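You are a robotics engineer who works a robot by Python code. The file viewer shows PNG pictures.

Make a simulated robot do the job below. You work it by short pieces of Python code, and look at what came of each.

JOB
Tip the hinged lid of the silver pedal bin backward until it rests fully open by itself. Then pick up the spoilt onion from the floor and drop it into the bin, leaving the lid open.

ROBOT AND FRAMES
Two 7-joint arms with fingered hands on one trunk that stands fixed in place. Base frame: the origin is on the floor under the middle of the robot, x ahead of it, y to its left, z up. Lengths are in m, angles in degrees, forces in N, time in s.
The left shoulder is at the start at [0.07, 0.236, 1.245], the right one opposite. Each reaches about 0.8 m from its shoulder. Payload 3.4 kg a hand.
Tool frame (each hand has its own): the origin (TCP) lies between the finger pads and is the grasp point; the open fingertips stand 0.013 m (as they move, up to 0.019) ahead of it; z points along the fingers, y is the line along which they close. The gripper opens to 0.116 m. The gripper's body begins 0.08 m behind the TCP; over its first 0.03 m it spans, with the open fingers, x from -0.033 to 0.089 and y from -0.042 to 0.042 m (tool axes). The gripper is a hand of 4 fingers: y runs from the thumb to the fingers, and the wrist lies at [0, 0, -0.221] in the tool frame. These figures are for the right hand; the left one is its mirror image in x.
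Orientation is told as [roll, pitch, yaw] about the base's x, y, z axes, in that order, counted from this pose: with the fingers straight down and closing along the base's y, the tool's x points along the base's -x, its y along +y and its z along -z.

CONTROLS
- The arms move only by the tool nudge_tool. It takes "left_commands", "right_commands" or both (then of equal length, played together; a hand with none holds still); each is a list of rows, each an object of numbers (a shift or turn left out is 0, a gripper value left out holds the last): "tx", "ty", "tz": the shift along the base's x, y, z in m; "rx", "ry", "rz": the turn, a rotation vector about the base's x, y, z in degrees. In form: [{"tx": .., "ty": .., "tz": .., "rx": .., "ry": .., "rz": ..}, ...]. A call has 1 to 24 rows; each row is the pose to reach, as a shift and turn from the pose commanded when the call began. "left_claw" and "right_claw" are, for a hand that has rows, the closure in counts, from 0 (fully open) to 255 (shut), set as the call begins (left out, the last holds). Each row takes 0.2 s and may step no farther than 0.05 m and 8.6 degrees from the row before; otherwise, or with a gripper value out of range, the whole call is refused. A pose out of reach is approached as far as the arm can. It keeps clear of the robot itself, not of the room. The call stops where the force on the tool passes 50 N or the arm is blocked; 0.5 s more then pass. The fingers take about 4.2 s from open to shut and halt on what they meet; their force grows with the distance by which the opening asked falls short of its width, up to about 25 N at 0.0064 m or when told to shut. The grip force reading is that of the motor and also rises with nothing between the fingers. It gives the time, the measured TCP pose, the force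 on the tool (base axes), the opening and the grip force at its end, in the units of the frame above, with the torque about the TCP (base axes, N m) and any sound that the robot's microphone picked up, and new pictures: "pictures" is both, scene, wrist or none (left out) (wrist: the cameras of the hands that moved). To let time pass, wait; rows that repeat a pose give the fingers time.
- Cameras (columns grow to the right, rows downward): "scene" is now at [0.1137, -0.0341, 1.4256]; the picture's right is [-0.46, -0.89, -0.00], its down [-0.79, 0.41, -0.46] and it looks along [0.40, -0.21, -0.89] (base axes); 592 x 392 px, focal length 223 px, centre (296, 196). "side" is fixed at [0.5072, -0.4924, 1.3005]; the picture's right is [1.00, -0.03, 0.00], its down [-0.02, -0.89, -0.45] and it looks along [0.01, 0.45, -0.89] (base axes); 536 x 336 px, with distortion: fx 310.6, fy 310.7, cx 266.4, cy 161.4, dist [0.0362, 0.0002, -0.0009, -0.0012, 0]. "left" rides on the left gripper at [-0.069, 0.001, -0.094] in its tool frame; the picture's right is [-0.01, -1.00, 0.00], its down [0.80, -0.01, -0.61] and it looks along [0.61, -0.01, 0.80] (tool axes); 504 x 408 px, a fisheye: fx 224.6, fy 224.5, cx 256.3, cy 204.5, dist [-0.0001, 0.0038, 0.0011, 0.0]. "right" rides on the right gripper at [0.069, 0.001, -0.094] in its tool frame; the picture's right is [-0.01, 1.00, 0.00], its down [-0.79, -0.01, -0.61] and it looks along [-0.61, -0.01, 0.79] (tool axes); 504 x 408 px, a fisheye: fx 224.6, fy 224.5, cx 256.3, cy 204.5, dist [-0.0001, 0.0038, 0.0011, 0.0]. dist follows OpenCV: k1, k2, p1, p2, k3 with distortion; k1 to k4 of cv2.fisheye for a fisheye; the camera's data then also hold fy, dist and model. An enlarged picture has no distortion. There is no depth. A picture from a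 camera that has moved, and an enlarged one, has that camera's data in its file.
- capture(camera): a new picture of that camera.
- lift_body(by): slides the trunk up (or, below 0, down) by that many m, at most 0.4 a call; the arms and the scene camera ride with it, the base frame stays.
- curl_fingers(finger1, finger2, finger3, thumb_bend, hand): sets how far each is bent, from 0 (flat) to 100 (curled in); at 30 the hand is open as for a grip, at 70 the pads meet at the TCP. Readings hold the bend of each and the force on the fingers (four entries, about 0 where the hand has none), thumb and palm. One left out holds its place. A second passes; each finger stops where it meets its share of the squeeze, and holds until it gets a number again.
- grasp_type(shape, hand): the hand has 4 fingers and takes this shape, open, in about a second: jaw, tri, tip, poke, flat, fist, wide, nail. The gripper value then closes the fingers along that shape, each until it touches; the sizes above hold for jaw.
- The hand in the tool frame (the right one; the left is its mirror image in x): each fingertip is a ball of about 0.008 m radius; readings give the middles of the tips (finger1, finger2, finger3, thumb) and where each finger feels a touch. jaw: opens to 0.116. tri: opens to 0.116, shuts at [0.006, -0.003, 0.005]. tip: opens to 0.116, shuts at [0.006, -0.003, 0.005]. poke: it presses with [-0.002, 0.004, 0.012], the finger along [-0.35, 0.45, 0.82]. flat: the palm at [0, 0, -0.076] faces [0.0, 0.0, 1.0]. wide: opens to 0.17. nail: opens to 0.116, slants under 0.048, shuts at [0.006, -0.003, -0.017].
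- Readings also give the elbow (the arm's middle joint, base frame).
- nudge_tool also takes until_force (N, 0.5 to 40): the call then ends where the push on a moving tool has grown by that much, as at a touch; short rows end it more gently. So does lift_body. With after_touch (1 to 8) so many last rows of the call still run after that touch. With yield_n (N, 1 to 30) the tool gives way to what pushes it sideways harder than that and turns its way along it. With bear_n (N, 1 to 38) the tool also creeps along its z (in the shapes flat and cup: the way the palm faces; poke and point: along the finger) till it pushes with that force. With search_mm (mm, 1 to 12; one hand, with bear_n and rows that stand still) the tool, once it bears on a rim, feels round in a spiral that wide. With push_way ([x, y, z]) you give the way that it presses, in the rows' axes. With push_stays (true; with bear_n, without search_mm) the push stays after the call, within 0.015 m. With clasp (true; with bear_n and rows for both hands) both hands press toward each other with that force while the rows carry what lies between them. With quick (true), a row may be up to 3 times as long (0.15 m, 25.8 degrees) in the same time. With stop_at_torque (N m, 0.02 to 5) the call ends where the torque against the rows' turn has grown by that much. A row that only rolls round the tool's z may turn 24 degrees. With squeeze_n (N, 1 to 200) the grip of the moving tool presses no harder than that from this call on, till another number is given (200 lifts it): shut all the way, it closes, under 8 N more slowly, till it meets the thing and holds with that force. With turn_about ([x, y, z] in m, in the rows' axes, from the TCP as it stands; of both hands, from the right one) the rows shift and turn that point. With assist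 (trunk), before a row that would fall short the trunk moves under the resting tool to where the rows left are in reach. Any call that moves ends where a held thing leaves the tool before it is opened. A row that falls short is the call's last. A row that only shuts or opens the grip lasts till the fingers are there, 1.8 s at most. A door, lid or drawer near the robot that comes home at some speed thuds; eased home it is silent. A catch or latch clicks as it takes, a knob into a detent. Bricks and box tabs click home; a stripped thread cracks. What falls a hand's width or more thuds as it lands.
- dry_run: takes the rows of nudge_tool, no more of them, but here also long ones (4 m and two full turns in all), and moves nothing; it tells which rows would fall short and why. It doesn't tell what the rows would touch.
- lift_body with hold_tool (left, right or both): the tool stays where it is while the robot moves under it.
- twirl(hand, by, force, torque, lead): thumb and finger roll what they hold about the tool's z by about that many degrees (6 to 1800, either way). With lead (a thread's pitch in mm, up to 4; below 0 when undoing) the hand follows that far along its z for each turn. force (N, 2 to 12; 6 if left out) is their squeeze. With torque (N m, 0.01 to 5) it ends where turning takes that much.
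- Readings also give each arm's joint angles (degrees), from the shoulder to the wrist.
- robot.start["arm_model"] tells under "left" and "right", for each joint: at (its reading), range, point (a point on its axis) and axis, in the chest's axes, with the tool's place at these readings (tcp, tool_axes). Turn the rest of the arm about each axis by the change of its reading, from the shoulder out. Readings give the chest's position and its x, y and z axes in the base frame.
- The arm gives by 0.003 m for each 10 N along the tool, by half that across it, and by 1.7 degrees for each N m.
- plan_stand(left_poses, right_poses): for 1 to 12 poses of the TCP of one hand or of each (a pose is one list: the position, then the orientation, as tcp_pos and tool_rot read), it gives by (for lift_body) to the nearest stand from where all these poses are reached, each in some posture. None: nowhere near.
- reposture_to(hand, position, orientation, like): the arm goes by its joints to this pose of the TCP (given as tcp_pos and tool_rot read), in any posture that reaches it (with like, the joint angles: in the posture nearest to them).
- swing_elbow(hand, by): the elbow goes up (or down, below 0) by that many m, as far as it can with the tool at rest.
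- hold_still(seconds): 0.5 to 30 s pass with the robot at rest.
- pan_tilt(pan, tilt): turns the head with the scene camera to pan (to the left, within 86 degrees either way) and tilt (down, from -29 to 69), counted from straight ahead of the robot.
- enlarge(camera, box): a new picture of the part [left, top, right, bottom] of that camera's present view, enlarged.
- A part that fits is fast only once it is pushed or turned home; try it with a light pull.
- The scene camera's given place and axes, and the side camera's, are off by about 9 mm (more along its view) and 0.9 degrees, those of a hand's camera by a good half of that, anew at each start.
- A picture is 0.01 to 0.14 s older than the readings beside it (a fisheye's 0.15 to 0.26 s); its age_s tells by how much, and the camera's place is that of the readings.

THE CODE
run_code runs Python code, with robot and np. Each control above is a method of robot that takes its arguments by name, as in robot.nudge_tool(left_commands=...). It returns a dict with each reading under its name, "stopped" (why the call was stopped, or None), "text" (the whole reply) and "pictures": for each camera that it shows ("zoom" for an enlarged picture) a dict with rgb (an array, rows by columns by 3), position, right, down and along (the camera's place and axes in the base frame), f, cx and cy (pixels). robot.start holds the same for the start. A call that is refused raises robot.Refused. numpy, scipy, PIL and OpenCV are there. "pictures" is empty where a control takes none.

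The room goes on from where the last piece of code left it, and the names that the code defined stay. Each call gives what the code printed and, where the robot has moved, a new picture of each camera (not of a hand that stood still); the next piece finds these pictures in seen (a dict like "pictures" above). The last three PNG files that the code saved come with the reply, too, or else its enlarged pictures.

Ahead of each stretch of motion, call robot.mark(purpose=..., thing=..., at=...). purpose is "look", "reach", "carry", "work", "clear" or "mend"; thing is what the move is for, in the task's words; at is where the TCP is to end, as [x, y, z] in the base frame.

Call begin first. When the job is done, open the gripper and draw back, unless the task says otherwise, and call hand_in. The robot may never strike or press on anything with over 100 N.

Request:
begin()

```text
The code runs in /workdir/runs/start0.
time: 0.0
left_tcp_pos: [0.4057, 0.066, 0.8261]
left_tool_rot: [0.1, 0.1, 0.0]
left_ft_force: [0.3, -0.1, 0.0]
left_ft_torque: [0.04, 0.01, 0.01]
left_opening: 0.1159
left_grasp_force: 0.2
left_shape: jaw
left_bend: [30.0, 30.0, 30.0, 30.0]
left_finger forces: [0.1, 0.0, 0.0, 0.1, 0.2, 0.0]
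left_fingertips: [[-0.0194, 0.0661, 0.0056], [0.0184, 0.0661, 0.0047], [0.019, -0.0664, 0.005], [-0.0183, -0.0672, 0.0048]]
left_joint angles: [7.7, -7.7, -23.9, 97.7, -4.0, -107.8, 113.6]
left_elbow: [0.1309, 0.1892, 0.9817]
right_tcp_pos: [0.3239, -0.3157, 0.8303]
right_tool_rot: [0.0, 0.1, 0.1]
right_ft_force: [0.0, -0.5, 0.4]
right_ft_torque: [0.04, 0.01, -0.01]
right_opening: 0.116
right_grasp_force: 0.2
right_shape: jaw
right_bend: [30.0, 30.0, 30.0, 30.0]
right_finger forces: [0.1, 0.0, 0.0, 0.0, 0.1, 0.0]
right_fingertips: [[0.019, 0.0661, 0.0047], [-0.0184, 0.0659, 0.0054], [-0.019, -0.0663, 0.0047], [0.0187, -0.0663, 0.0046]]
right_joint angles: [7.1, 75.0, -40.8, 122.8, 57.9, -72.1, -45.6]
right_elbow: [0.1006, -0.4916, 1.1595]
trunk travel left (down, up): [-0.752, 0.188]
chest position: [0.0012, -0.0007, 1.2457]
chest axes: [[1.0, 0.0, -0.0017], [0.0, 1.0, 0.0014], [0.0017, -0.0014, 1.0]]
head pan, tilt: [-27.7, 62.8]
at 0 s; pictures: scene, right, left, side
```

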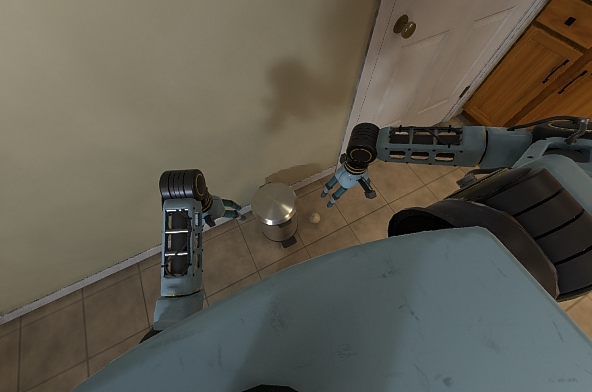

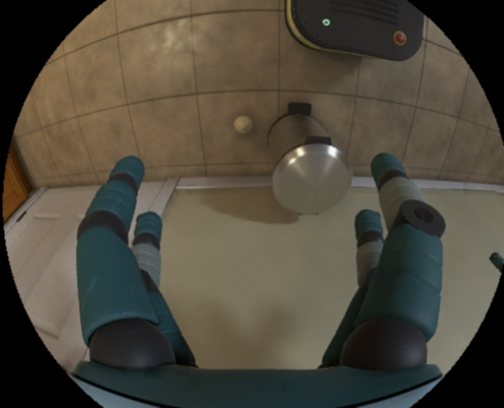

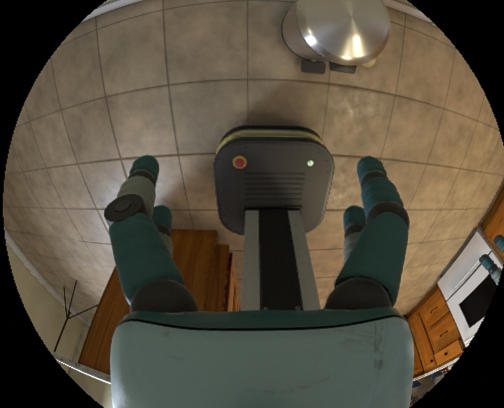

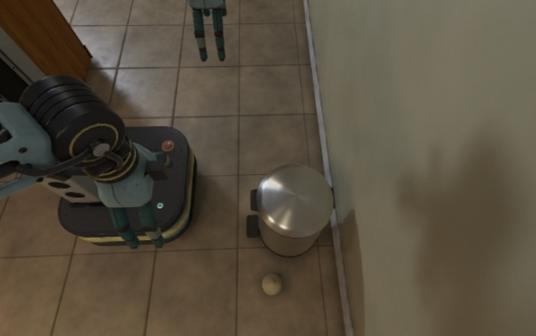

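```python
from PIL import Image
S=robot.start
print(S.keys())
for k,v in S['pictures'].items():
    print(k,{a:b for a,b in v.items() if a!='rgb'})
print(S['arm_model'])
z1=robot.enlarge(camera='side',box=[226,150,356,310])
z2=robot.enlarge(camera='scene',box=[235,160,345,260])
z3=robot.enlarge(camera='right',box=[222,90,362,230])
for z in (z1,z2,z3):
    v=z['pictures']['zoom'];print({a:b for a,b in v.items() if a!='rgb'},v['rgb'].shape)
```

```text
dict_keys(['stopped', 'text', 'time', 'left_tcp_pos', 'left_tool_rot', 'left_ft_force', 'left_ft_torque', 'left_opening', 'left_grasp_force', 'left_shape', 'left_bend', 'left_finger forces', 'left_fingertips', 'left_joint angles', 'left_elbow', 'right_tcp_pos', 'right_tool_rot', 'right_ft_force', 'right_ft_torque', 'right_opening', 'right_grasp_force', 'right_shape', 'right_bend', 'right_finger forces', 'right_fingertips', 'right_joint angles', 'right_elbow', 'trunk travel left (down, up)', 'chest position', 'chest axes', 'head pan, tilt', 'pictures', 'arm_model'])
scene {'position': array([ 0.1137, -0.0341,  1.4256]), 'right': array([-4.647e-01, -8.855e-01, -4.000e-04]), 'down': array([-0.7882,  0.4139, -0.4555]), 'along': array([ 0.4035, -0.2113, -0.8902]), 'f': 223.4, 'cx': 296.0, 'cy': 196.0, 'age_s': 0.109}
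right {'position': array([ 0.2561, -0.3147,  0.9243]), 'right': array([6.9e-03, 1.0e+00, 5.0e-04]), 'down': array([ 0.7955, -0.0057,  0.6059]), 'along': array([ 0.6059, -0.0038, -0.7955]), 'f': 224.6, 'cx': 256.3, 'cy': 204.5, 'fy': 224.5, 'dist': array([-0.0001,  0.0038,  0.0011,  0.    ]), 'model': 'fisheye', 'age_s': 0.21}
left {'position': array([0.4751, 0.0653, 0.9206]), 'right': array([ 8.9e-03, -1.0e+00, -4.0e-04]), 'down': array([-0.7939, -0.0073,  0.608 ]), 'along': array([-0.608 , -0.0051, -0.7939]), 'f': 224.6, 'cx': 256.3, 'cy': 204.5, 'fy': 224.5, 'dist': array([-0.0001,  0.0038,  0.0011,  0.    ]), 'model': 'fisheye', 'age_s': 0.241}
side {'position': array([ 0.5072, -0.4924,  1.3005]), 'right': array([ 0.9996, -0.0272,  0.    ]), 'down': array([-0.0243, -0.8931, -0.4492]), 'along': array([ 0.0122,  0.4491, -0.8934]), 'f': 310.6, 'cx': 266.4, 'cy': 161.4, 'fy': 310.7, 'dist': array([ 0.0362,  0.0002, -0.0009, -0.0012,  0.    ]), 'model': 'radial', 'age_s': 0.111}
{'left': {'at': [7.7, -7.67, -23.94, 97.72, -4.0, -107.82, 113.56], 'range': [[-66.0, 170.0], [-23.0, 147.0], [-147.0, 147.0], [2.0, 144.0], [-164.0, 164.0], [-115.0, 115.0], [-172.0, 172.0]], 'point': [[0.0679, 0.1709, 0.0], [0.0679, 0.2378, -0.0001], [0.0789, 0.2267, -0.0807], [0.1304, 0.1894, -0.2635], [0.2224, 0.1471, -0.2608], [0.4024, 0.0687, -0.1971], [0.4025, 0.0686, -0.2521]], 'axis': [[0.0, -1.0, 0.0014], [0.9908, 0.0002, 0.1356], [-0.1344, 0.1348, 0.9817], [-0.4185, -0.9057, 0.0671], [-0.872, 0.3801, -0.3084], [-0.3998, -0.9166, 0.0007], [-0.0021, 0.0017, 1.0]], 'slides': [False, False, False, False, False, False, False], 'tcp': [0.4028, 0.0683, -0.4185], 'tool_axes': [[-1.0, 0.0, -0.0021], [0.0, 1.0, -0.0017], [0.0021, -0.0017, -1.0]]}, 'right': {'at': [7.14, 74.97, -40.82, 122.81, 57.91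, -72.08, -45.63], 'range': [[-66.0, 170.0], [-23.0, 147.0], [-147.0, 147.0], [2.0, 144.0], [-164.0, 164.0], [-115.0, 115.0], [-172.0, 172.0]], 'point': [[0.0679, -0.1675, 0.0004], [0.0679, -0.2344, 0.0005], [0.0706, -0.3137, -0.0205], [0.1006, -0.4938, -0.0847], [0.1804, -0.4498, -0.129], [0.3207, -0.3125, -0.1925], [0.3208, -0.3126, -0.2475]], 'axis': [[0.0, -1.0, 0.0014], [-0.992, -0.0002, -0.1259], [0.0327, -0.9661, -0.2559], [0.5565, -0.1951, 0.8076], [0.6801, 0.6654, -0.3078], [0.7001, -0.7141, 0.003], [0.0019, -0.0023, -1.0]], 'slides': [False, False, False, False, False, False, False], 'tcp': [0.3212, -0.313, -0.414], 'tool_axes': [[-1.0, -0.001, -0.0019], [-0.001, 1.0, -0.0023], [0.0019, -0.0023, -1.0]]}}
{'position': array([ 0.5072, -0.4924,  1.3005]), 'right': array([ 0.9996, -0.0272,  0.    ]), 'down': array([-0.0243, -0.8931, -0.4492]), 'along': array([ 0.0122,  0.4491, -0.8934]), 'f': 648.4, 'cx': 216.7, 'cy': 23.7, 'age_s': 0.111} (332, 536, 3)
{'position': array([ 0.1137, -0.0341,  1.4256]), 'right': array([-4.647e-01, -8.855e-01, -4.000e-04]), 'down': array([-0.7882,  0.4139, -0.4555]), 'along': array([ 0.4035, -0.2113, -0.8902]), 'f': 875.9, 'cx': 319.5, 'cy': 141.1, 'age_s': 0.109} (392, 592, 3)
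{'position': array([ 0.2561, -0.3147,  0.9243]), 'right': array([6.9e-03, 1.0e+00, 5.0e-04]), 'down': array([ 0.7955, -0.0057,  0.6059]), 'along': array([ 0.6059, -0.0038, -0.7955]), 'f': 686.2, 'cx': 116.4, 'cy': 419.2, 'age_s': 0.21} (504, 504, 3)
at 0 s; pictures: 002_zoom.png, 003_zoom.png, 004_zoom.png
```

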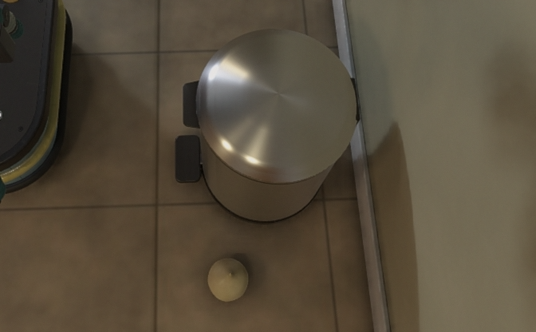

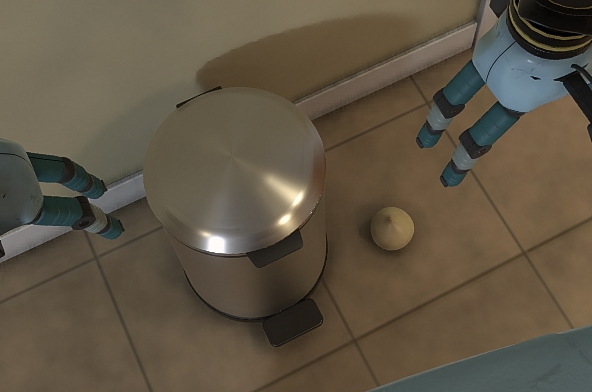

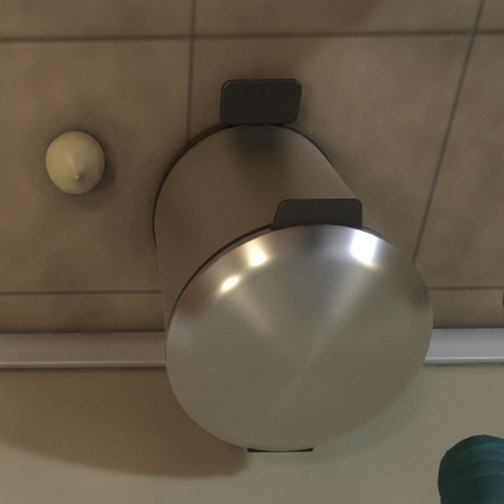

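```python
Z={}
Z['side']=robot.enlarge(camera='side',box=[238,155,348,265])['pictures']['zoom']
Z['scene']=robot.enlarge(camera='scene',box=[245,178,325,253])['pictures']['zoom']
Z['left']=robot.enlarge(camera='left',box=[275,0,395,90])['pictures']['zoom']
Z['right']=z3['pictures']['zoom']
def up(v,name,s=2):
    im=Image.fromarray(v['rgb']); im.resize((im.width*s,im.height*s),Image.LANCZOS).save(name)
for k in ('side','scene','left'):
    v=Z[k];print({a:b for a,b in v.items() if a!='rgb'},v['rgb'].shape); up(v,k+'.png')
```

```text
{'position': array([ 0.5072, -0.4924,  1.3005]), 'right': array([ 0.9996, -0.0272,  0.    ]), 'down': array([-0.0243, -0.8931, -0.4492]), 'along': array([ 0.0122,  0.4491, -0.8934]), 'f': 939.8, 'cx': 187.6, 'cy': 19.2, 'age_s': 0.111} (332, 536, 3)
{'position': array([ 0.1137, -0.0341,  1.4256]), 'right': array([-4.647e-01, -8.855e-01, -4.000e-04]), 'down': array([-0.7882,  0.4139, -0.4555]), 'along': array([ 0.4035, -0.2113, -0.8902]), 'f': 1167.9, 'cx': 353.5, 'cy': 94.1, 'age_s': 0.109} (392, 592, 3)
{'position': array([0.4751, 0.0653, 0.9206]), 'right': array([ 8.9e-03, -1.0e+00, -4.0e-04]), 'down': array([-0.7939, -0.0073,  0.608 ]), 'along': array([-0.608 , -0.0051, -0.7939]), 'f': 486.3, 'cx': -33.8, 'cy': 776.6, 'age_s': 0.241} (504, 504, 3)
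at 0 s; pictures: side.png, scene.png, left.png
```

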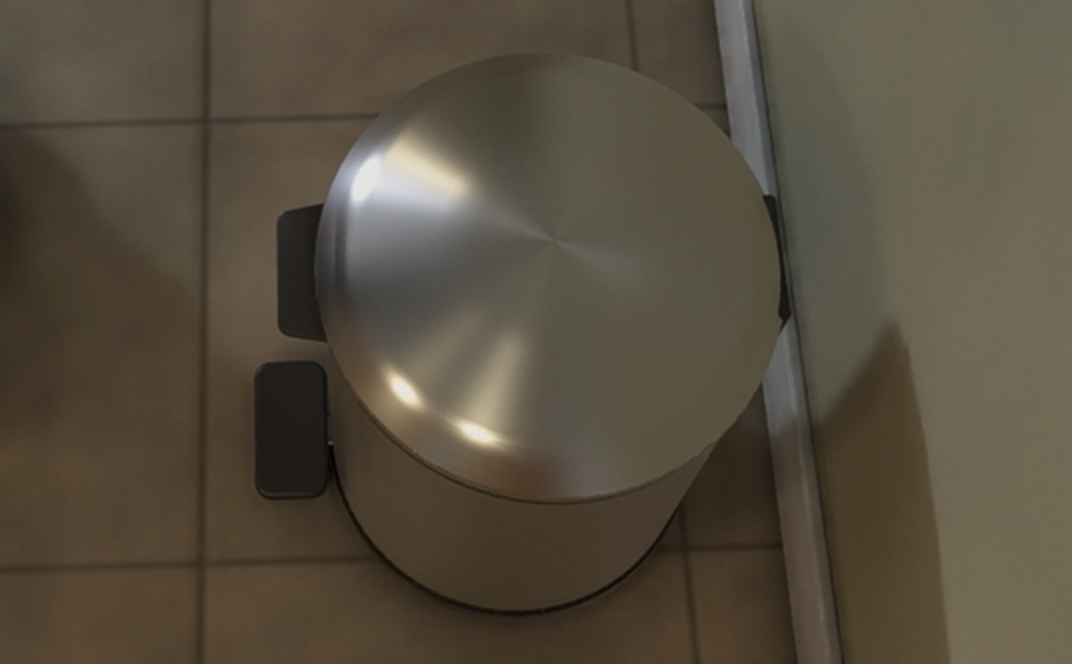

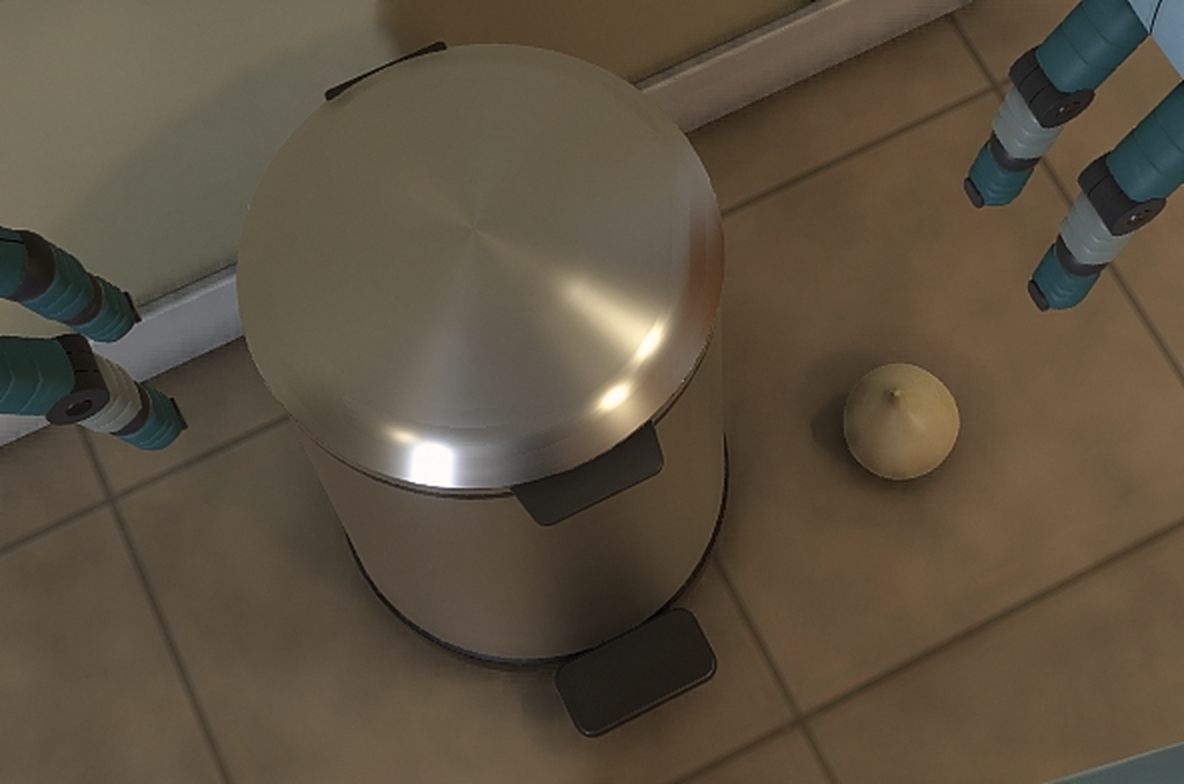

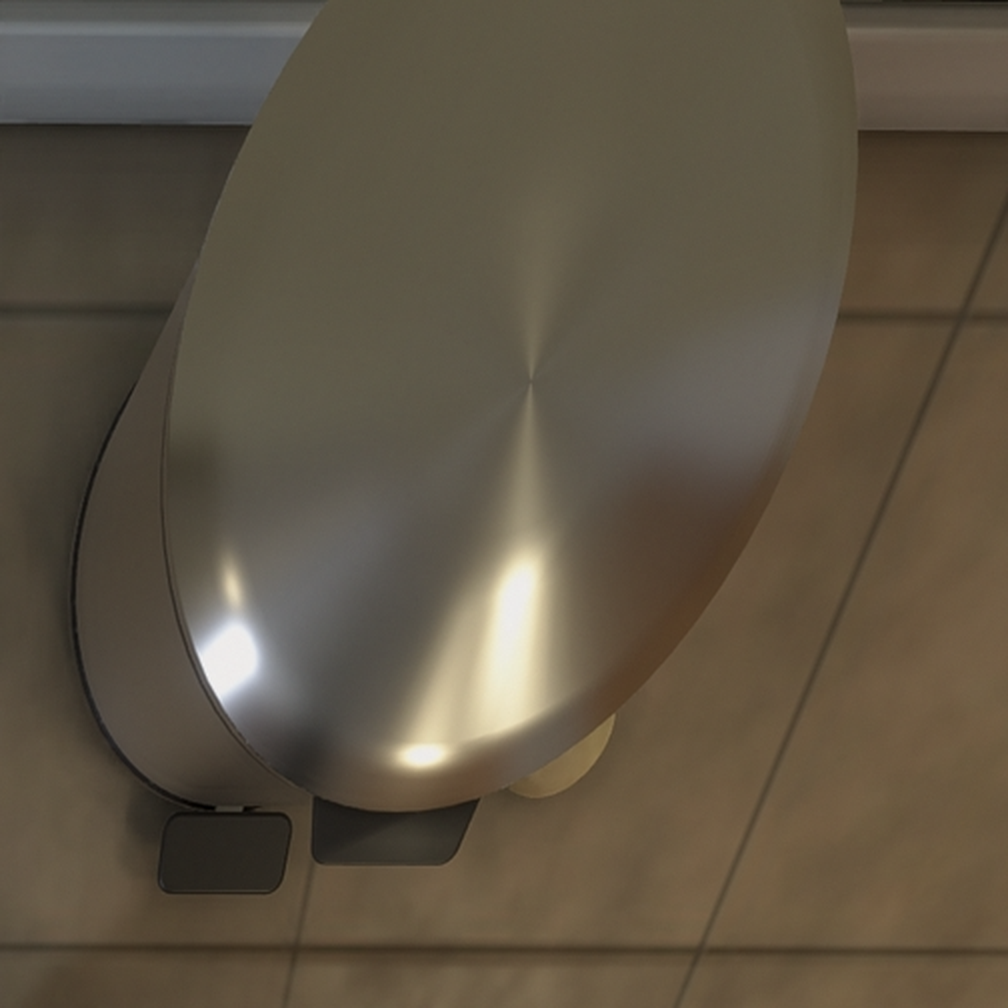

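```python
def ray(v,u,w):
    d=v['along']+v['right']*(u-v['cx'])/v['f']+v['down']*(w-v['cy'])/v['f']
    return v['position'],d/np.linalg.norm(d)
def tri(rs):
    A=np.zeros((3,3));b=np.zeros(3)
    for p,d in rs:
        M=np.eye(3)-np.outer(d,d);A+=M;b+=M@p
    x=np.linalg.solve(A,b)
    return x.round(4),[round(float(np.linalg.norm(np.cross(x-p,d))),4) for p,d in rs]
def onz(r,z):
    p,d=r;return (p+d*(z-p[2])/d[2]).round(4)
def proj(v,x):
    d=np.asarray(x)-v['position'];return np.array([v['cx']+v['f']*d@v['right']/(d@v['along']),v['cy']+v['f']*d@v['down']/(d@v['along'])])
def T(**k):
    rs=[ray(Z[c],*(np.array(p)/(1 if c=='right' else 2))) for c,p in k.items()]
    return tri(rs)
print('centre',T(side=(555,242),scene=(476,230),left=(531,380),right=(305,371)))
print('tab left',T(side=(277,212),scene=(541,529),left=(312,865),right=(362,198)))
print('tab right',T(side=(278,335),scene=(666,470),left=(452,865),right=(281,199)))
print('hinge left',T(side=(772,196),scene=(327,95),right=(314,451)))
print('hinge right',T(side=(789,318),scene=(445,44),right=(247,452)))
print('pedal',T(side=(291,428),scene=(636,671),left=(225,852),right=(261,102)))
print('onion',tri([ray(z1['pictures']['zoom'],228,280),ray(Z['scene'],451,210.5),ray(Z['right'],75,162)]))
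print('onion tip',tri([ray(z1['pictures']['zoom'],230,272),ray(Z['scene'],448,196.5),ray(Z['right'],77,178)]))
print('tile',T(side=(201,564),scene=(802,718),left=(298,947),right=(193,36)))
for c,p in dict(side=(201,564),scene=(802,718),left=(298,947),right=(193*2,36*2)).items(): print(c,onz(ray(Z[c],p[0]/2,p[1]/2),0))
print('wall base', onz(ray(Z['side'],782/2,546/2),0),onz(ray(Z['scene'],800/2,82/2),0),onz(ray(Z['left'],50,62),0),onz(ray(Z['right'],50,334),0))
up(Z['right'],'right.png')
```

```text
centre (array([ 0.6043, -0.1535,  0.3981]), [0.0052, 0.0147, 0.0112, 0.0093])
tab left (array([ 0.461 , -0.1203,  0.3651]), [0.0052, 0.014, 0.0098, 0.009])
tab right (array([ 0.4616, -0.1869,  0.3612]), [0.0051, 0.0137, 0.0093, 0.0091])
hinge left (array([ 0.72  , -0.1257,  0.3835]), [0.0063, 0.0089, 0.0143])
hinge right (array([ 0.722 , -0.1925,  0.3804]), [0.005, 0.0085, 0.0124])
pedal (array([ 0.4564, -0.1553,  0.0626]), [0.0055, 0.0181, 0.0118, 0.0119])
onion (array([ 0.5252, -0.3792,  0.0632]), [0.0059, 0.0107, 0.0156])
onion tip (array([ 0.528 , -0.3725,  0.1132]), [0.0054, 0.01, 0.0136])
tile (array([ 0.3944, -0.2349,  0.0204]), [0.0049, 0.0187, 0.0115, 0.0124])
side [ 0.3959 -0.2348  0.    ]
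scene [ 0.409  -0.2543  0.    ]
left [ 0.3889 -0.2301  0.    ]
right [ 0.3885 -0.2242  0.    ]
wall base [ 0.7917 -0.2335  0.    ] [ 0.8037 -0.4692  0.    ] [ 0.7807 -0.0256  0.    ] [ 0.7937 -0.4207  0.    ]
at 0 s; pictures: right.png
```

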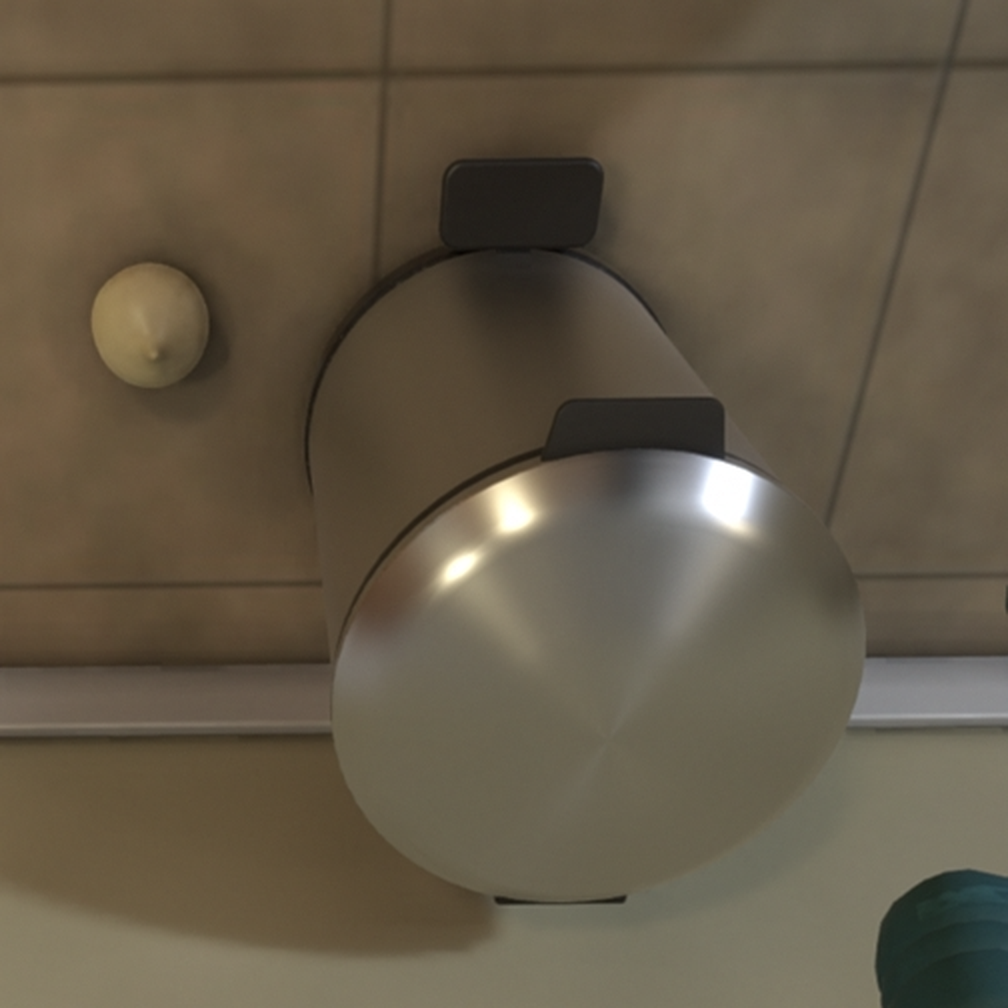

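```python
import cv2
from scipy.spatial.transform import Rotation as Rot
def projfull(v,X):
    X=np.atleast_2d(X)-v['position']
    x=X@v['right'];y=X@v['down'];z=X@v['along']
    m=v.get('model')
    if m=='fisheye':
        r=np.hypot(x,y)+1e-12;th=np.arctan2(r,z);k=v['dist']
        td=th*(1+k[0]*th**2+k[1]*th**4+k[2]*th**6+k[3]*th**8)
        return np.c_[v['cx']+v['f']*td*x/r,v['cy']+v['fy']*td*y/r]
    a=x/z;b=y/z
    if m=='radial':
        k1,k2,p1,p2,k3=v['dist'];r2=a*a+b*b;g=1+k1*r2+k2*r2**2+k3*r2**3
        a,b=a*g+2*p1*a*b+p2*(r2+2*a*a),b*g+p1*(r2+2*b*b)+2*p2*a*b
    return np.c_[v['cx']+v['f']*a,v['cy']+v.get('fy',v['f'])*b]
def ortho(v,z=0,x0=-0.1,x1=0.9,y0=-0.95,y1=0.55,s=0.002):
    xs=np.arange(x1,x0,-s);ys=np.arange(y1,y0,-s)
    Y,X=np.meshgrid(ys,xs)
    P=projfull(v,np.c_[X.ravel(),Y.ravel(),np.full(X.size,z)]).astype(np.float32)-0.5
    return cv2.remap(v['rgb'],P[:,0].reshape(X.shape),P[:,1].reshape(X.shape),cv2.INTER_CUBIC)
P0=S['pictures']
o=[np.clip(ortho(P0[k])*1.6,0,255).astype(np.uint8) for k in ('scene','side','left','right')]
Image.fromarray(np.vstack([np.hstack(o[:2]),np.hstack(o[2:])])).save('ortho.png')
Z['side2']=robot.enlarge(camera='side',box=[90,130,230,260])['pictures']['zoom'];up(Z['side2'],'side2.png')
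Z['left2']=robot.enlarge(camera='left',box=[205,110,345,250])['pictures']['zoom'];up(Z['left2'],'left2.png')
```

```text
at 0 s; pictures: ortho.png, side2.png, left2.png
```

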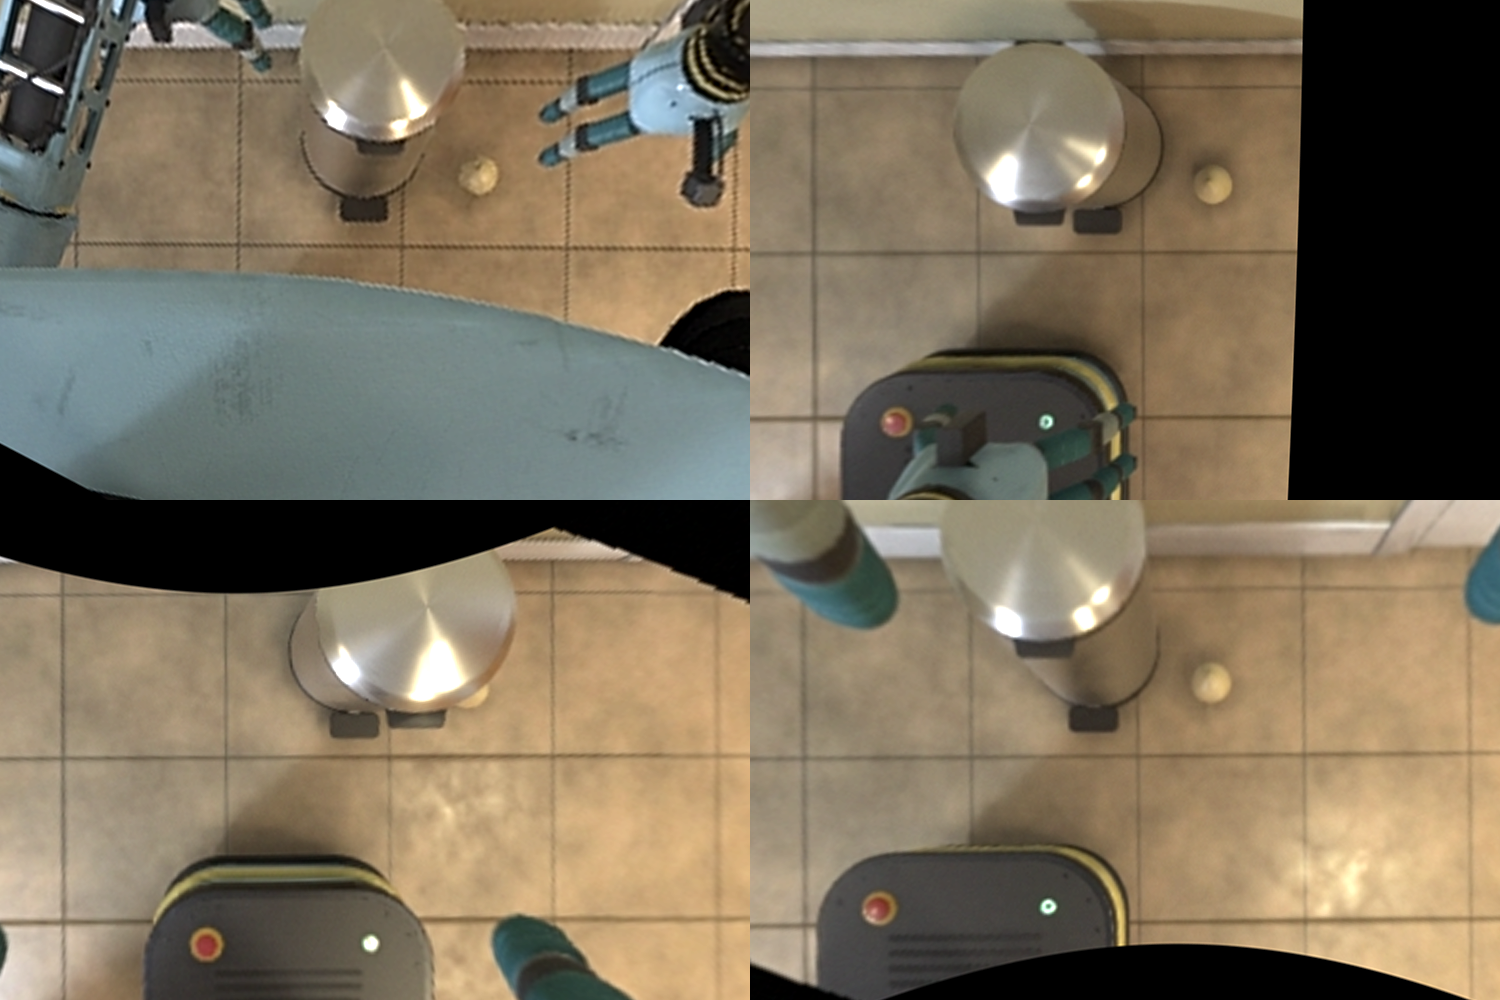

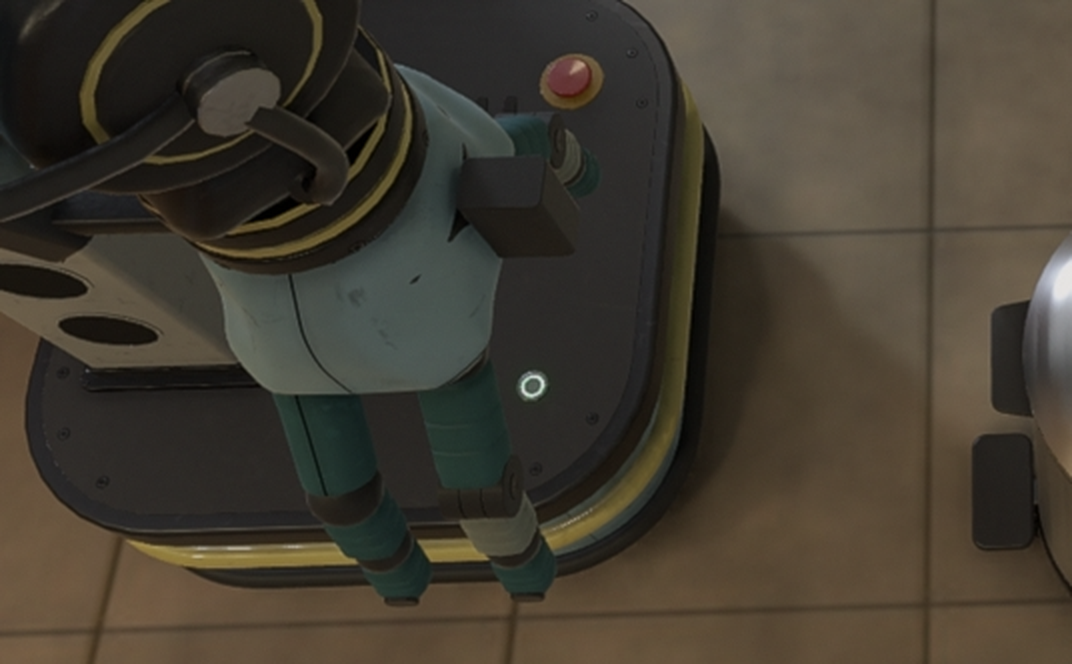

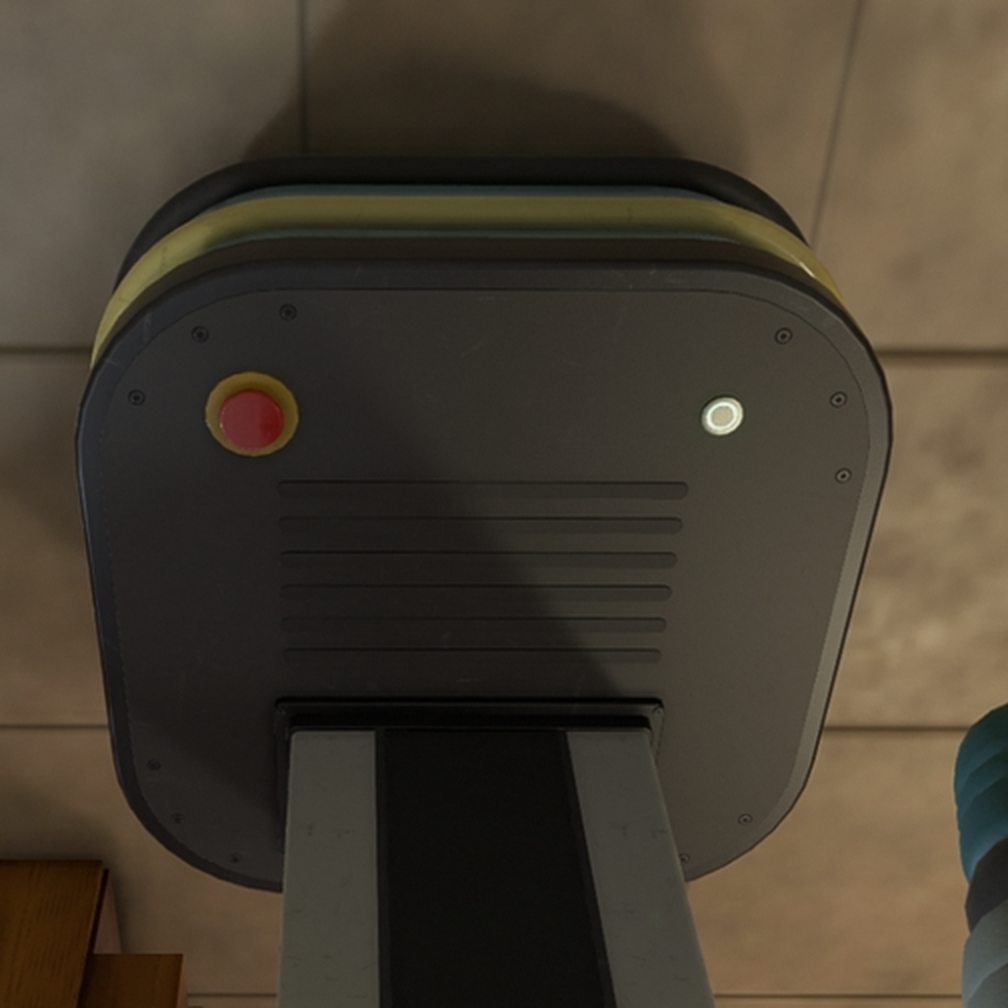

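```python
from scipy.optimize import least_squares
cams=['scene','side','left','right']
off=dict(scene=(0,0),side=(750,0),left=(0,500),right=(750,500))
obs=[] # (cam, view, name, dir in world (nominal), sigma rad)
def addo(c,n,u,w):
    X=np.array([0.9-(w-off[c][1])*0.002,0.55-(u-off[c][0])*0.002,0]);d=X-P0[c]['position'];obs.append((c,P0[c],n,d/np.linalg.norm(d),0.002))
tiles={'scene':{(0,0):(402,246),(0,1):(239,244),(0,-1):(568,248),(1,1):(241,81),(1,-1):(570,81),(0,2):(77,243),(0,-2):(735,250)},
'side':{(0,0):(1143,252),(0,1):(978,253),(0,2):(815,254),(1,0):(1142,87),(1,2):(812,88),(-1,0):(1144,416),(-1,2):(817,419)},
'left':{(0,0):(390,756),(0,1):(226,757),(0,2):(63,758),(0,-1):(554,755),(1,-1):(552,593),(1,2):(63,595),(-1,2):(63,920),(1,1):(226,594)},
'right':{(0,0):(1138,756),(0,1):(972,757),(0,2):(805,759),(0,-1):(1305,754),(1,-1):(1304,589),(-1,0):(1140,921),(-1,-1):(1306,919),(0,-2):(1471,752)}}
for c in tiles:
    for n,p in tiles[c].items(): addo(c,n,*p)
def addz(c,v,n,u,w,s=0.0015): obs.append((c,v,n,ray(v,u,w)[1],s))
pts=dict(centre=dict(side=(555,242),scene=(476,230),left=(531,380),right=(610,742)),
tabL=dict(side=(276,212),scene=(541,529),left=(312,865),right=(724,397)),
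tabR=dict(side=(278,335),scene=(666,470),left=(452,865),right=(561,399)),
hL=dict(side=(772,196),scene=(327,95),right=(625,902)),hR=dict(side=(789,318),scene=(445,44),right=(496,904)),
pedal=dict(side=(291,428),scene=(636,671),left=(225,852),right=(522,204)))
for n in pts:
    for c,p in pts[n].items(): addz(c,Z[c],n,p[0]/2,p[1]/2)
zs=z1['pictures']['zoom']
addz('side',zs,'onion',228,280);addz('scene',Z['scene'],'onion',451,210.5);addz('right',Z['right'],'onion',75,162.5)
addz('side',zs,'otip',230,272);addz('scene',Z['scene'],'otip',448,196.5);addz('right',Z['right'],'otip',77,178)
addz('side',Z['side2'],'green',533/2,386/2);addz('left',Z['left2'],'green',722/2,415/2);addo('right','green',1048,906)
addz('side',Z['side2'],'red',569/2,75/2);addz('left',Z['left2'],'red',250/2,420/2);addo('right','red',877,909)
def solve():
    global names,sol,PT
    names=sorted({o[2] for o in obs if isinstance(o[2],str)})
    x0=np.r_[np.zeros(24),0.39,-0.23,0.33,0,np.concatenate([tri([(o[1]['position'],o[3]) for o in obs if o[2]==n])[0] for n in names])]
    def res(x):
        r=[]
        for i,c in enumerate(cams):
            k=1 if i<2 else 0.55
            r+=list(x[6*i:6*i+3]/(np.array([.005,.005,.008])*k))+list(x[6*i+3:6*i+6]/(0.009*k))
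        for c,v,n,d,s in obs:
            i=cams.index(c);A=np.c_[v['right'],v['down'],v['along']]
            p=v['position']+A@x[6*i:6*i+3];dd=Rot.from_rotvec(A@x[6*i+3:6*i+6]).apply(d)
            if isinstance(n,str): j=28+3*names.index(n);X=x[j:j+3]
            elif len(n)==3: X=np.array(n)
            else:
                a=x[27];X=np.array([x[24]+x[26]*(n[0]*np.cos(a)-n[1]*np.sin(a)),x[25]+x[26]*(n[0]*np.sin(a)+n[1]*np.cos(a)),0])
            e=(X-p)/np.linalg.norm(X-p);r+=list((e-dd)/s)
        return np.array(r)
    s=least_squares(res,x0);sol=s.x
    cov=np.sqrt(np.diag(np.linalg.inv(s.jac.T@s.jac)))
    print('cost',s.cost,len(s.fun),np.abs(s.fun).max());print(sol[:24].reshape(4,6).round(4),sol[24:28].round(4))
    PT={n:sol[28+3*j:31+3*j] for j,n in enumerate(names)}
    for j,n in enumerate(names): print(n,PT[n].round(4),cov[28+3*j:31+3*j].round(4))
solve()
def fix(c,v):
    i=cams.index(c);A=np.c_[v['right'],v['down'],v['along']];R=Rot.from_rotvec(A@sol[6*i+3:6*i+6])
    w=dict(v);w['position']=v['position']+A@sol[6*i:6*i+3]
    for k in('right','down','along'): w[k]=R.apply(v[k])
    return w
v=fix('side',Z['side'])
for p in [(316,270),(781,270),(555,501),(540,53)]: print('lid edge',onz(ray(v,p[0]/2,p[1]/2),PT['tabL'][2]))
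print('wall',onz(ray(v,782/2,546/2),0))
v=fix('scene',Z['scene']);print('onion dia',116/2/v['f']*(PT['onion']-v['position'])@v['along'])
```

```text
cost 24.317965380187733 216 2.2484760759377975
[[ 0.0065 -0.0035 -0.01   -0.0173 -0.0151 -0.0085]
 [-0.0032 -0.0041  0.0039 -0.0006 -0.0013  0.0016]
 [-0.0006  0.0005 -0.0068  0.0004  0.0009  0.0006]
 [-0.     -0.0026  0.0099  0.001  -0.006   0.0018]] [ 0.3911 -0.2323  0.3288  0.0041]
centre [ 0.604  -0.1494  0.3909] [0.0029 0.0024 0.0025]
green [ 0.1394 -0.1232  0.2485] [0.0032 0.0026 0.0034]
hL [ 0.7258 -0.1157  0.3593] [0.0036 0.0028 0.0038]
hR [ 0.7262 -0.1836  0.3594] [0.0036 0.0027 0.0038]
onion [ 0.5257 -0.3736  0.0291] [0.0038 0.003  0.007 ]
otip [ 0.5281 -0.3673  0.0828] [0.0037 0.0029 0.0064]
pedal [ 0.4547 -0.15    0.0439] [0.0034 0.0028 0.0038]
red [0.1381 0.1186 0.2554] [0.0034 0.0029 0.0038]
tabL [ 0.4594 -0.1166  0.3554] [0.0027 0.0023 0.0025]
tabR [ 0.4598 -0.1838  0.3547] [0.0028 0.0023 0.0025]
lid edge [ 0.4805 -0.1495  0.3554]
lid edge [ 0.7263 -0.1565  0.3554]
lid edge [ 0.5982 -0.2745  0.3554]
lid edge [ 0.6076 -0.0251  0.3554]
wall [ 0.7859 -0.2294  0.    ]
onion dia 0.07411019773288259
at 0 s; pictures: none, as the robot has not moved
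```

```python
print(robot.plan_stand(right_poses=[[0.41,-0.15,0.31,0,-65,0],[0.455,-0.15,0.31,0,-65,0],[0.54,-0.15,0.52,0,-65,0],[0.76,-0.15,0.59,0,-65,0]])['text'])
print(robot.plan_stand(right_poses=[[0.526,-0.374,0.03,0,0,0],[0.59,-0.15,0.40,0,-20,0]])['text'])
print(robot.plan_stand(right_poses=[[0.526,-0.374,0.03,0,-15,0],[0.59,-0.15,0.40,0,-20,0]])['text'])
```

```text
by: -0.5
by: None
by: -0.7
at 0 s; pictures: scene, side
```

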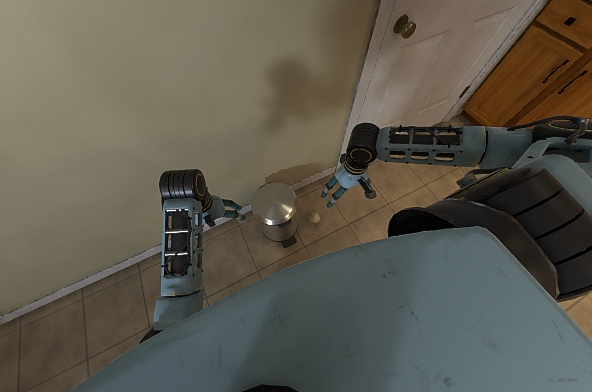

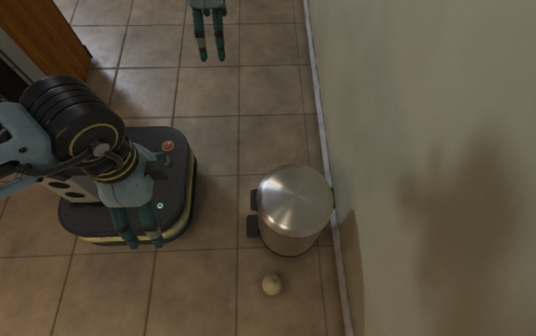

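```python
last=S
def RR(rpy): return Rot.from_euler('xyz',rpy,degrees=True)
R0=np.diag([-1.,1,-1])
def mkrows(poses,p0=None,r0=None,hand='right'):
    p0=np.array(last[hand+'_tcp_pos']) if p0 is None else np.array(p0)
    r0=RR(last[hand+'_tool_rot']) if r0 is None else r0
    rows=[]
    for p,r in poses:
        d=np.array(p)-p0;w=(r*r0.inv()).as_rotvec(degrees=True)
        rows.append(dict(zip(('tx','ty','tz','rx','ry','rz'),map(float,np.r_[d,w]))))
    return rows
H=np.array([0.727,-0.150,0.356])
def tcp_for_tip(tip,pitch):
    return np.array(tip)-RR([0,pitch,0]).as_matrix()@R0@np.array([-0.019,0,0.005])
def arcpose(a,r,pitch=-65):
    a=np.radians(a);return tcp_for_tip(H+r*np.array([-np.cos(a),0,np.sin(a)]),pitch),RR([0,pitch,0])
poses=[(np.array([0.41,-0.15,0.31]),RR([0,-65,0])),(np.array([0.455,-0.15,0.31]),RR([0,-65,0]))]+[arcpose(a,0.256) for a in range(0,101,10)]
for dz in (0.4,0.5):
    print(dz,robot.dry_run(right_commands=mkrows([(p+[0,0,dz],r) for p,r in poses]))['text'])
```

```text
0.4 every row is in reach
right fingertips at the last pose, as now bent (base frame): [[0.755, -0.083, 0.973], [0.771, -0.083, 1.008], [0.771, -0.215, 1.008], [0.755, -0.215, 0.973]]
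0.5 every row is in reach
right fingertips at the last pose, as now bent (base frame): [[0.755, -0.083, 1.073], [0.771, -0.083, 1.108], [0.771, -0.215, 1.108], [0.755, -0.215, 1.073]]
at 0 s; pictures: scene, side
```

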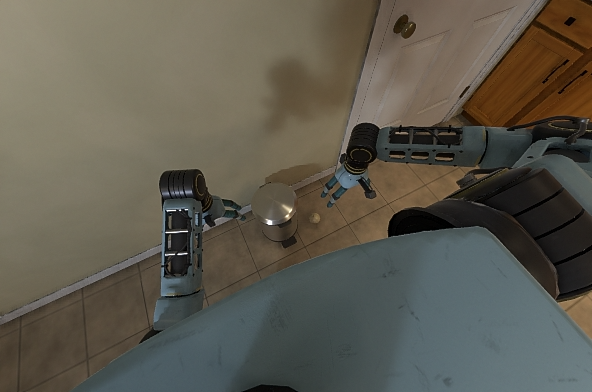

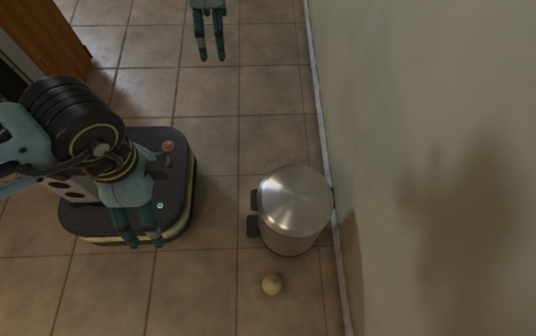

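```python
def brief(r):
    print({k:r[k] for k in r if k in('stopped','time','trunk travel left (down, up)','left_tcp_pos','chest position') or k.startswith('right_') or 'sound' in k})
def smooth(t): return t*t*(3-2*t)
def line(p1,rpy1,n,via=None):
    p0=np.array(last['right_tcp_pos']);r0=RR(last['right_tool_rot']);w=(RR(rpy1)*r0.inv()).as_rotvec()
    C=[p0]+[np.array(q) for q in (via or [])]+[np.array(p1)]
    out=[]
    for i in range(1,n+1):
        s=smooth(i/n);Q=list(C)
        while len(Q)>1: Q=[a*(1-s)+b*s for a,b in zip(Q,Q[1:])]
        out.append((Q[0],Rot.from_rotvec(w*s)*r0))
    return out
robot.mark(purpose='reach',thing='lid of the silver pedal bin',at=[0.415,-0.15,0.31])
last=robot.lift_body(by=-0.4);brief(last)
rows=mkrows(line([0.415,-0.15,0.31],[0,-65,0],16))
d=robot.dry_run(right_commands=rows)['text'];print(d)
if d.startswith('every row'):
    last=robot.nudge_tool(right_commands=rows,right_claw=210);print(last['text'])
```

```text
{'stopped': None, 'time': 5.3, 'left_tcp_pos': [0.4062, 0.0672, 0.4266], 'right_tcp_pos': [0.3242, -0.3147, 0.4308], 'right_tool_rot': [0.1, 0.2, 0.0], 'right_ft_force': [0.0, 0.6, -0.8], 'right_ft_torque': [0.01, -0.03, 0.03], 'right_opening': 0.116, 'right_grasp_force': 0.1, 'right_shape': 'jaw', 'right_bend': [30.0, 30.0, 30.0, 30.0], 'right_finger forces': [0.0, 0.0, 0.0, 0.0, 0.0, 0.0], 'right_fingertips': [[0.019, 0.0661, 0.0047], [-0.0184, 0.0659, 0.0054], [-0.019, -0.0663, 0.0047], [0.0187, -0.0663, 0.0046]], 'right_joint angles': [7.2, 75.2, -40.7, 122.8, 58.3, -72.1, -45.8], 'right_elbow': [0.1025, -0.4951, 0.7606], 'trunk travel left (down, up)': [-0.352, 0.588], 'chest position': [0.0014, -0.0008, 0.845]}
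every row is in reach
right fingertips at the last pose, as now bent (base frame): [[0.411, -0.084, 0.29], [0.426, -0.084, 0.324], [0.426, -0.216, 0.324], [0.41, -0.216, 0.29]]
time: 8.8
left_tcp_pos: [0.405, 0.0661, 0.4251]
left_tool_rot: [0.1, 0.1, 0.0]
left_ft_force: [-0.4, 0.0, 0.1]
left_ft_torque: [0.01, -0.02, 0.01]
left_opening: 0.1159
left_grasp_force: 0.0
left_shape: jaw
left_bend: [30.0, 30.0, 30.0, 30.0]
left_finger forces: [0.0, 0.0, 0.1, 0.1, 0.1, 0.1]
left_fingertips: [[-0.0194, 0.0661, 0.0056], [0.0184, 0.0661, 0.0047], [0.019, -0.0664, 0.005], [-0.0183, -0.0672, 0.0048]]
left_joint angles: [7.8, -7.8, -23.9, 97.6, -4.2, -107.9, 113.5]
left_elbow: [0.1347, 0.1877, 0.5831]
right_tcp_pos: [0.4129, -0.1495, 0.3085]
right_tool_rot: [-0.5, -65.1, 0.2]
right_ft_force: [-0.2, 0.1, 0.2]
right_ft_torque: [-0.02, -0.02, 0.01]
right_opening: 0.0205
right_grasp_force: 0.1
right_shape: jaw
right_bend: [63.0, 63.0, 63.0, 63.0]
right_finger forces: [0.1, 0.0, 0.1, 0.0, 0.1, 0.0]
right_fingertips: [[0.0193, 0.0182, 0.0052], [-0.0191, 0.0188, 0.0045], [-0.0191, -0.0181, 0.0053], [0.0192, -0.0177, 0.0051]]
right_joint angles: [-6.7, 25.3, -53.6, 81.9, -74.6, -45.6, 21.3]
right_elbow: [0.0565, -0.3292, 0.5887]
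right joints allow a turn about the tool's z of: [150.0, -200.0]
trunk travel left (down, up): [-0.352, 0.588]
chest position: [0.0015, -0.0006, 0.8444]
chest axes: [[1.0, 0.0, -0.0014], [0.0, 1.0, 0.0006], [0.0014, -0.0006, 1.0]]
head pan, tilt: [-27.7, 62.8]
at 9 s; pictures: scene, right, left, side
```

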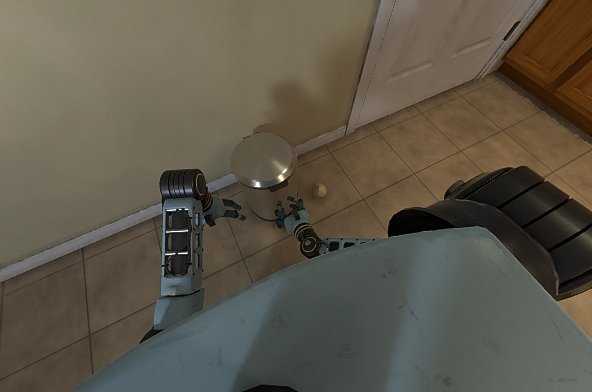

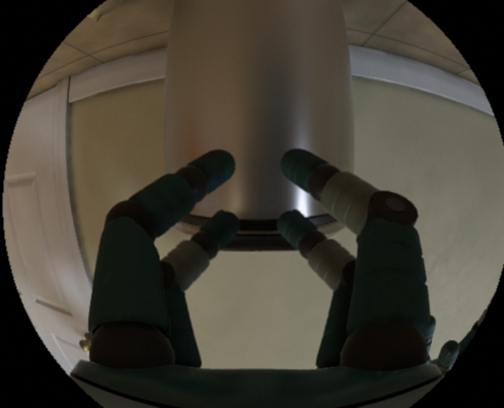

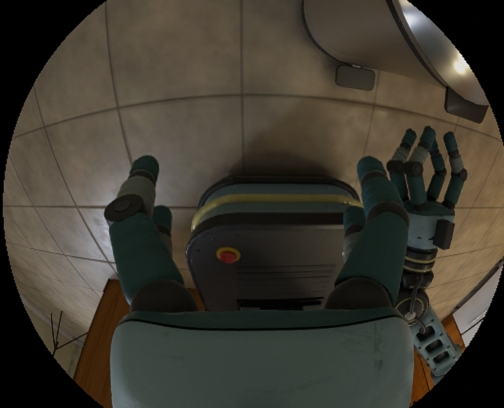

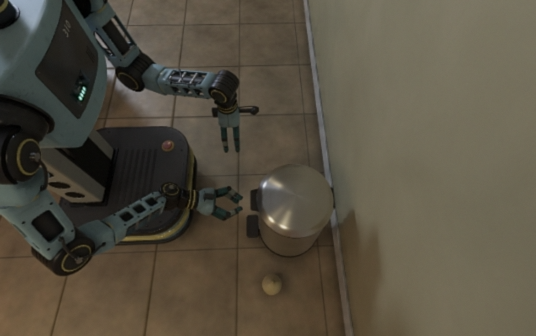

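```python
from PIL import ImageDraw
def tips(r):
    M=RR(r['right_tool_rot']).as_matrix()@R0
    return [np.array(r['right_tcp_pos'])+M@np.array(t) for t in r['right_fingertips']]
def show(c,box,P,name=None,g=1.5,s=2):
    v=robot.enlarge(camera=c,box=box)['pictures']['zoom'];w=fix(c,v)
    im=Image.fromarray(np.clip(v['rgb']*g,0,255).astype(np.uint8));im=im.resize((im.width*s,im.height*s),Image.LANCZOS);D=ImageDraw.Draw(im)
    for X in P:
        u,t=proj(w,X)*s;D.ellipse([u-3,t-3,u+3,t+3],outline='red')
    im.save((name or c)+'.png');return v
P=tips(last)+[PT[k] for k in('tabL','tabR','centre','onion','otip','hL','hR')]
Z['l3']=show('left',[390,70,500,180],P);Z['r3']=show('right',[186,140,336,290],P,g=2.5);Z['s3']=show('scene',[222,125,342,230],P)
print(np.round(tips(last),4))
```

```text
[[ 0.4096 -0.1314  0.2887]
 [ 0.4251 -0.1307  0.3239]
 [ 0.4257 -0.1676  0.3237]
 [ 0.4094 -0.1673  0.289 ]]
at 9 s; pictures: left.png, right.png, scene.png
```

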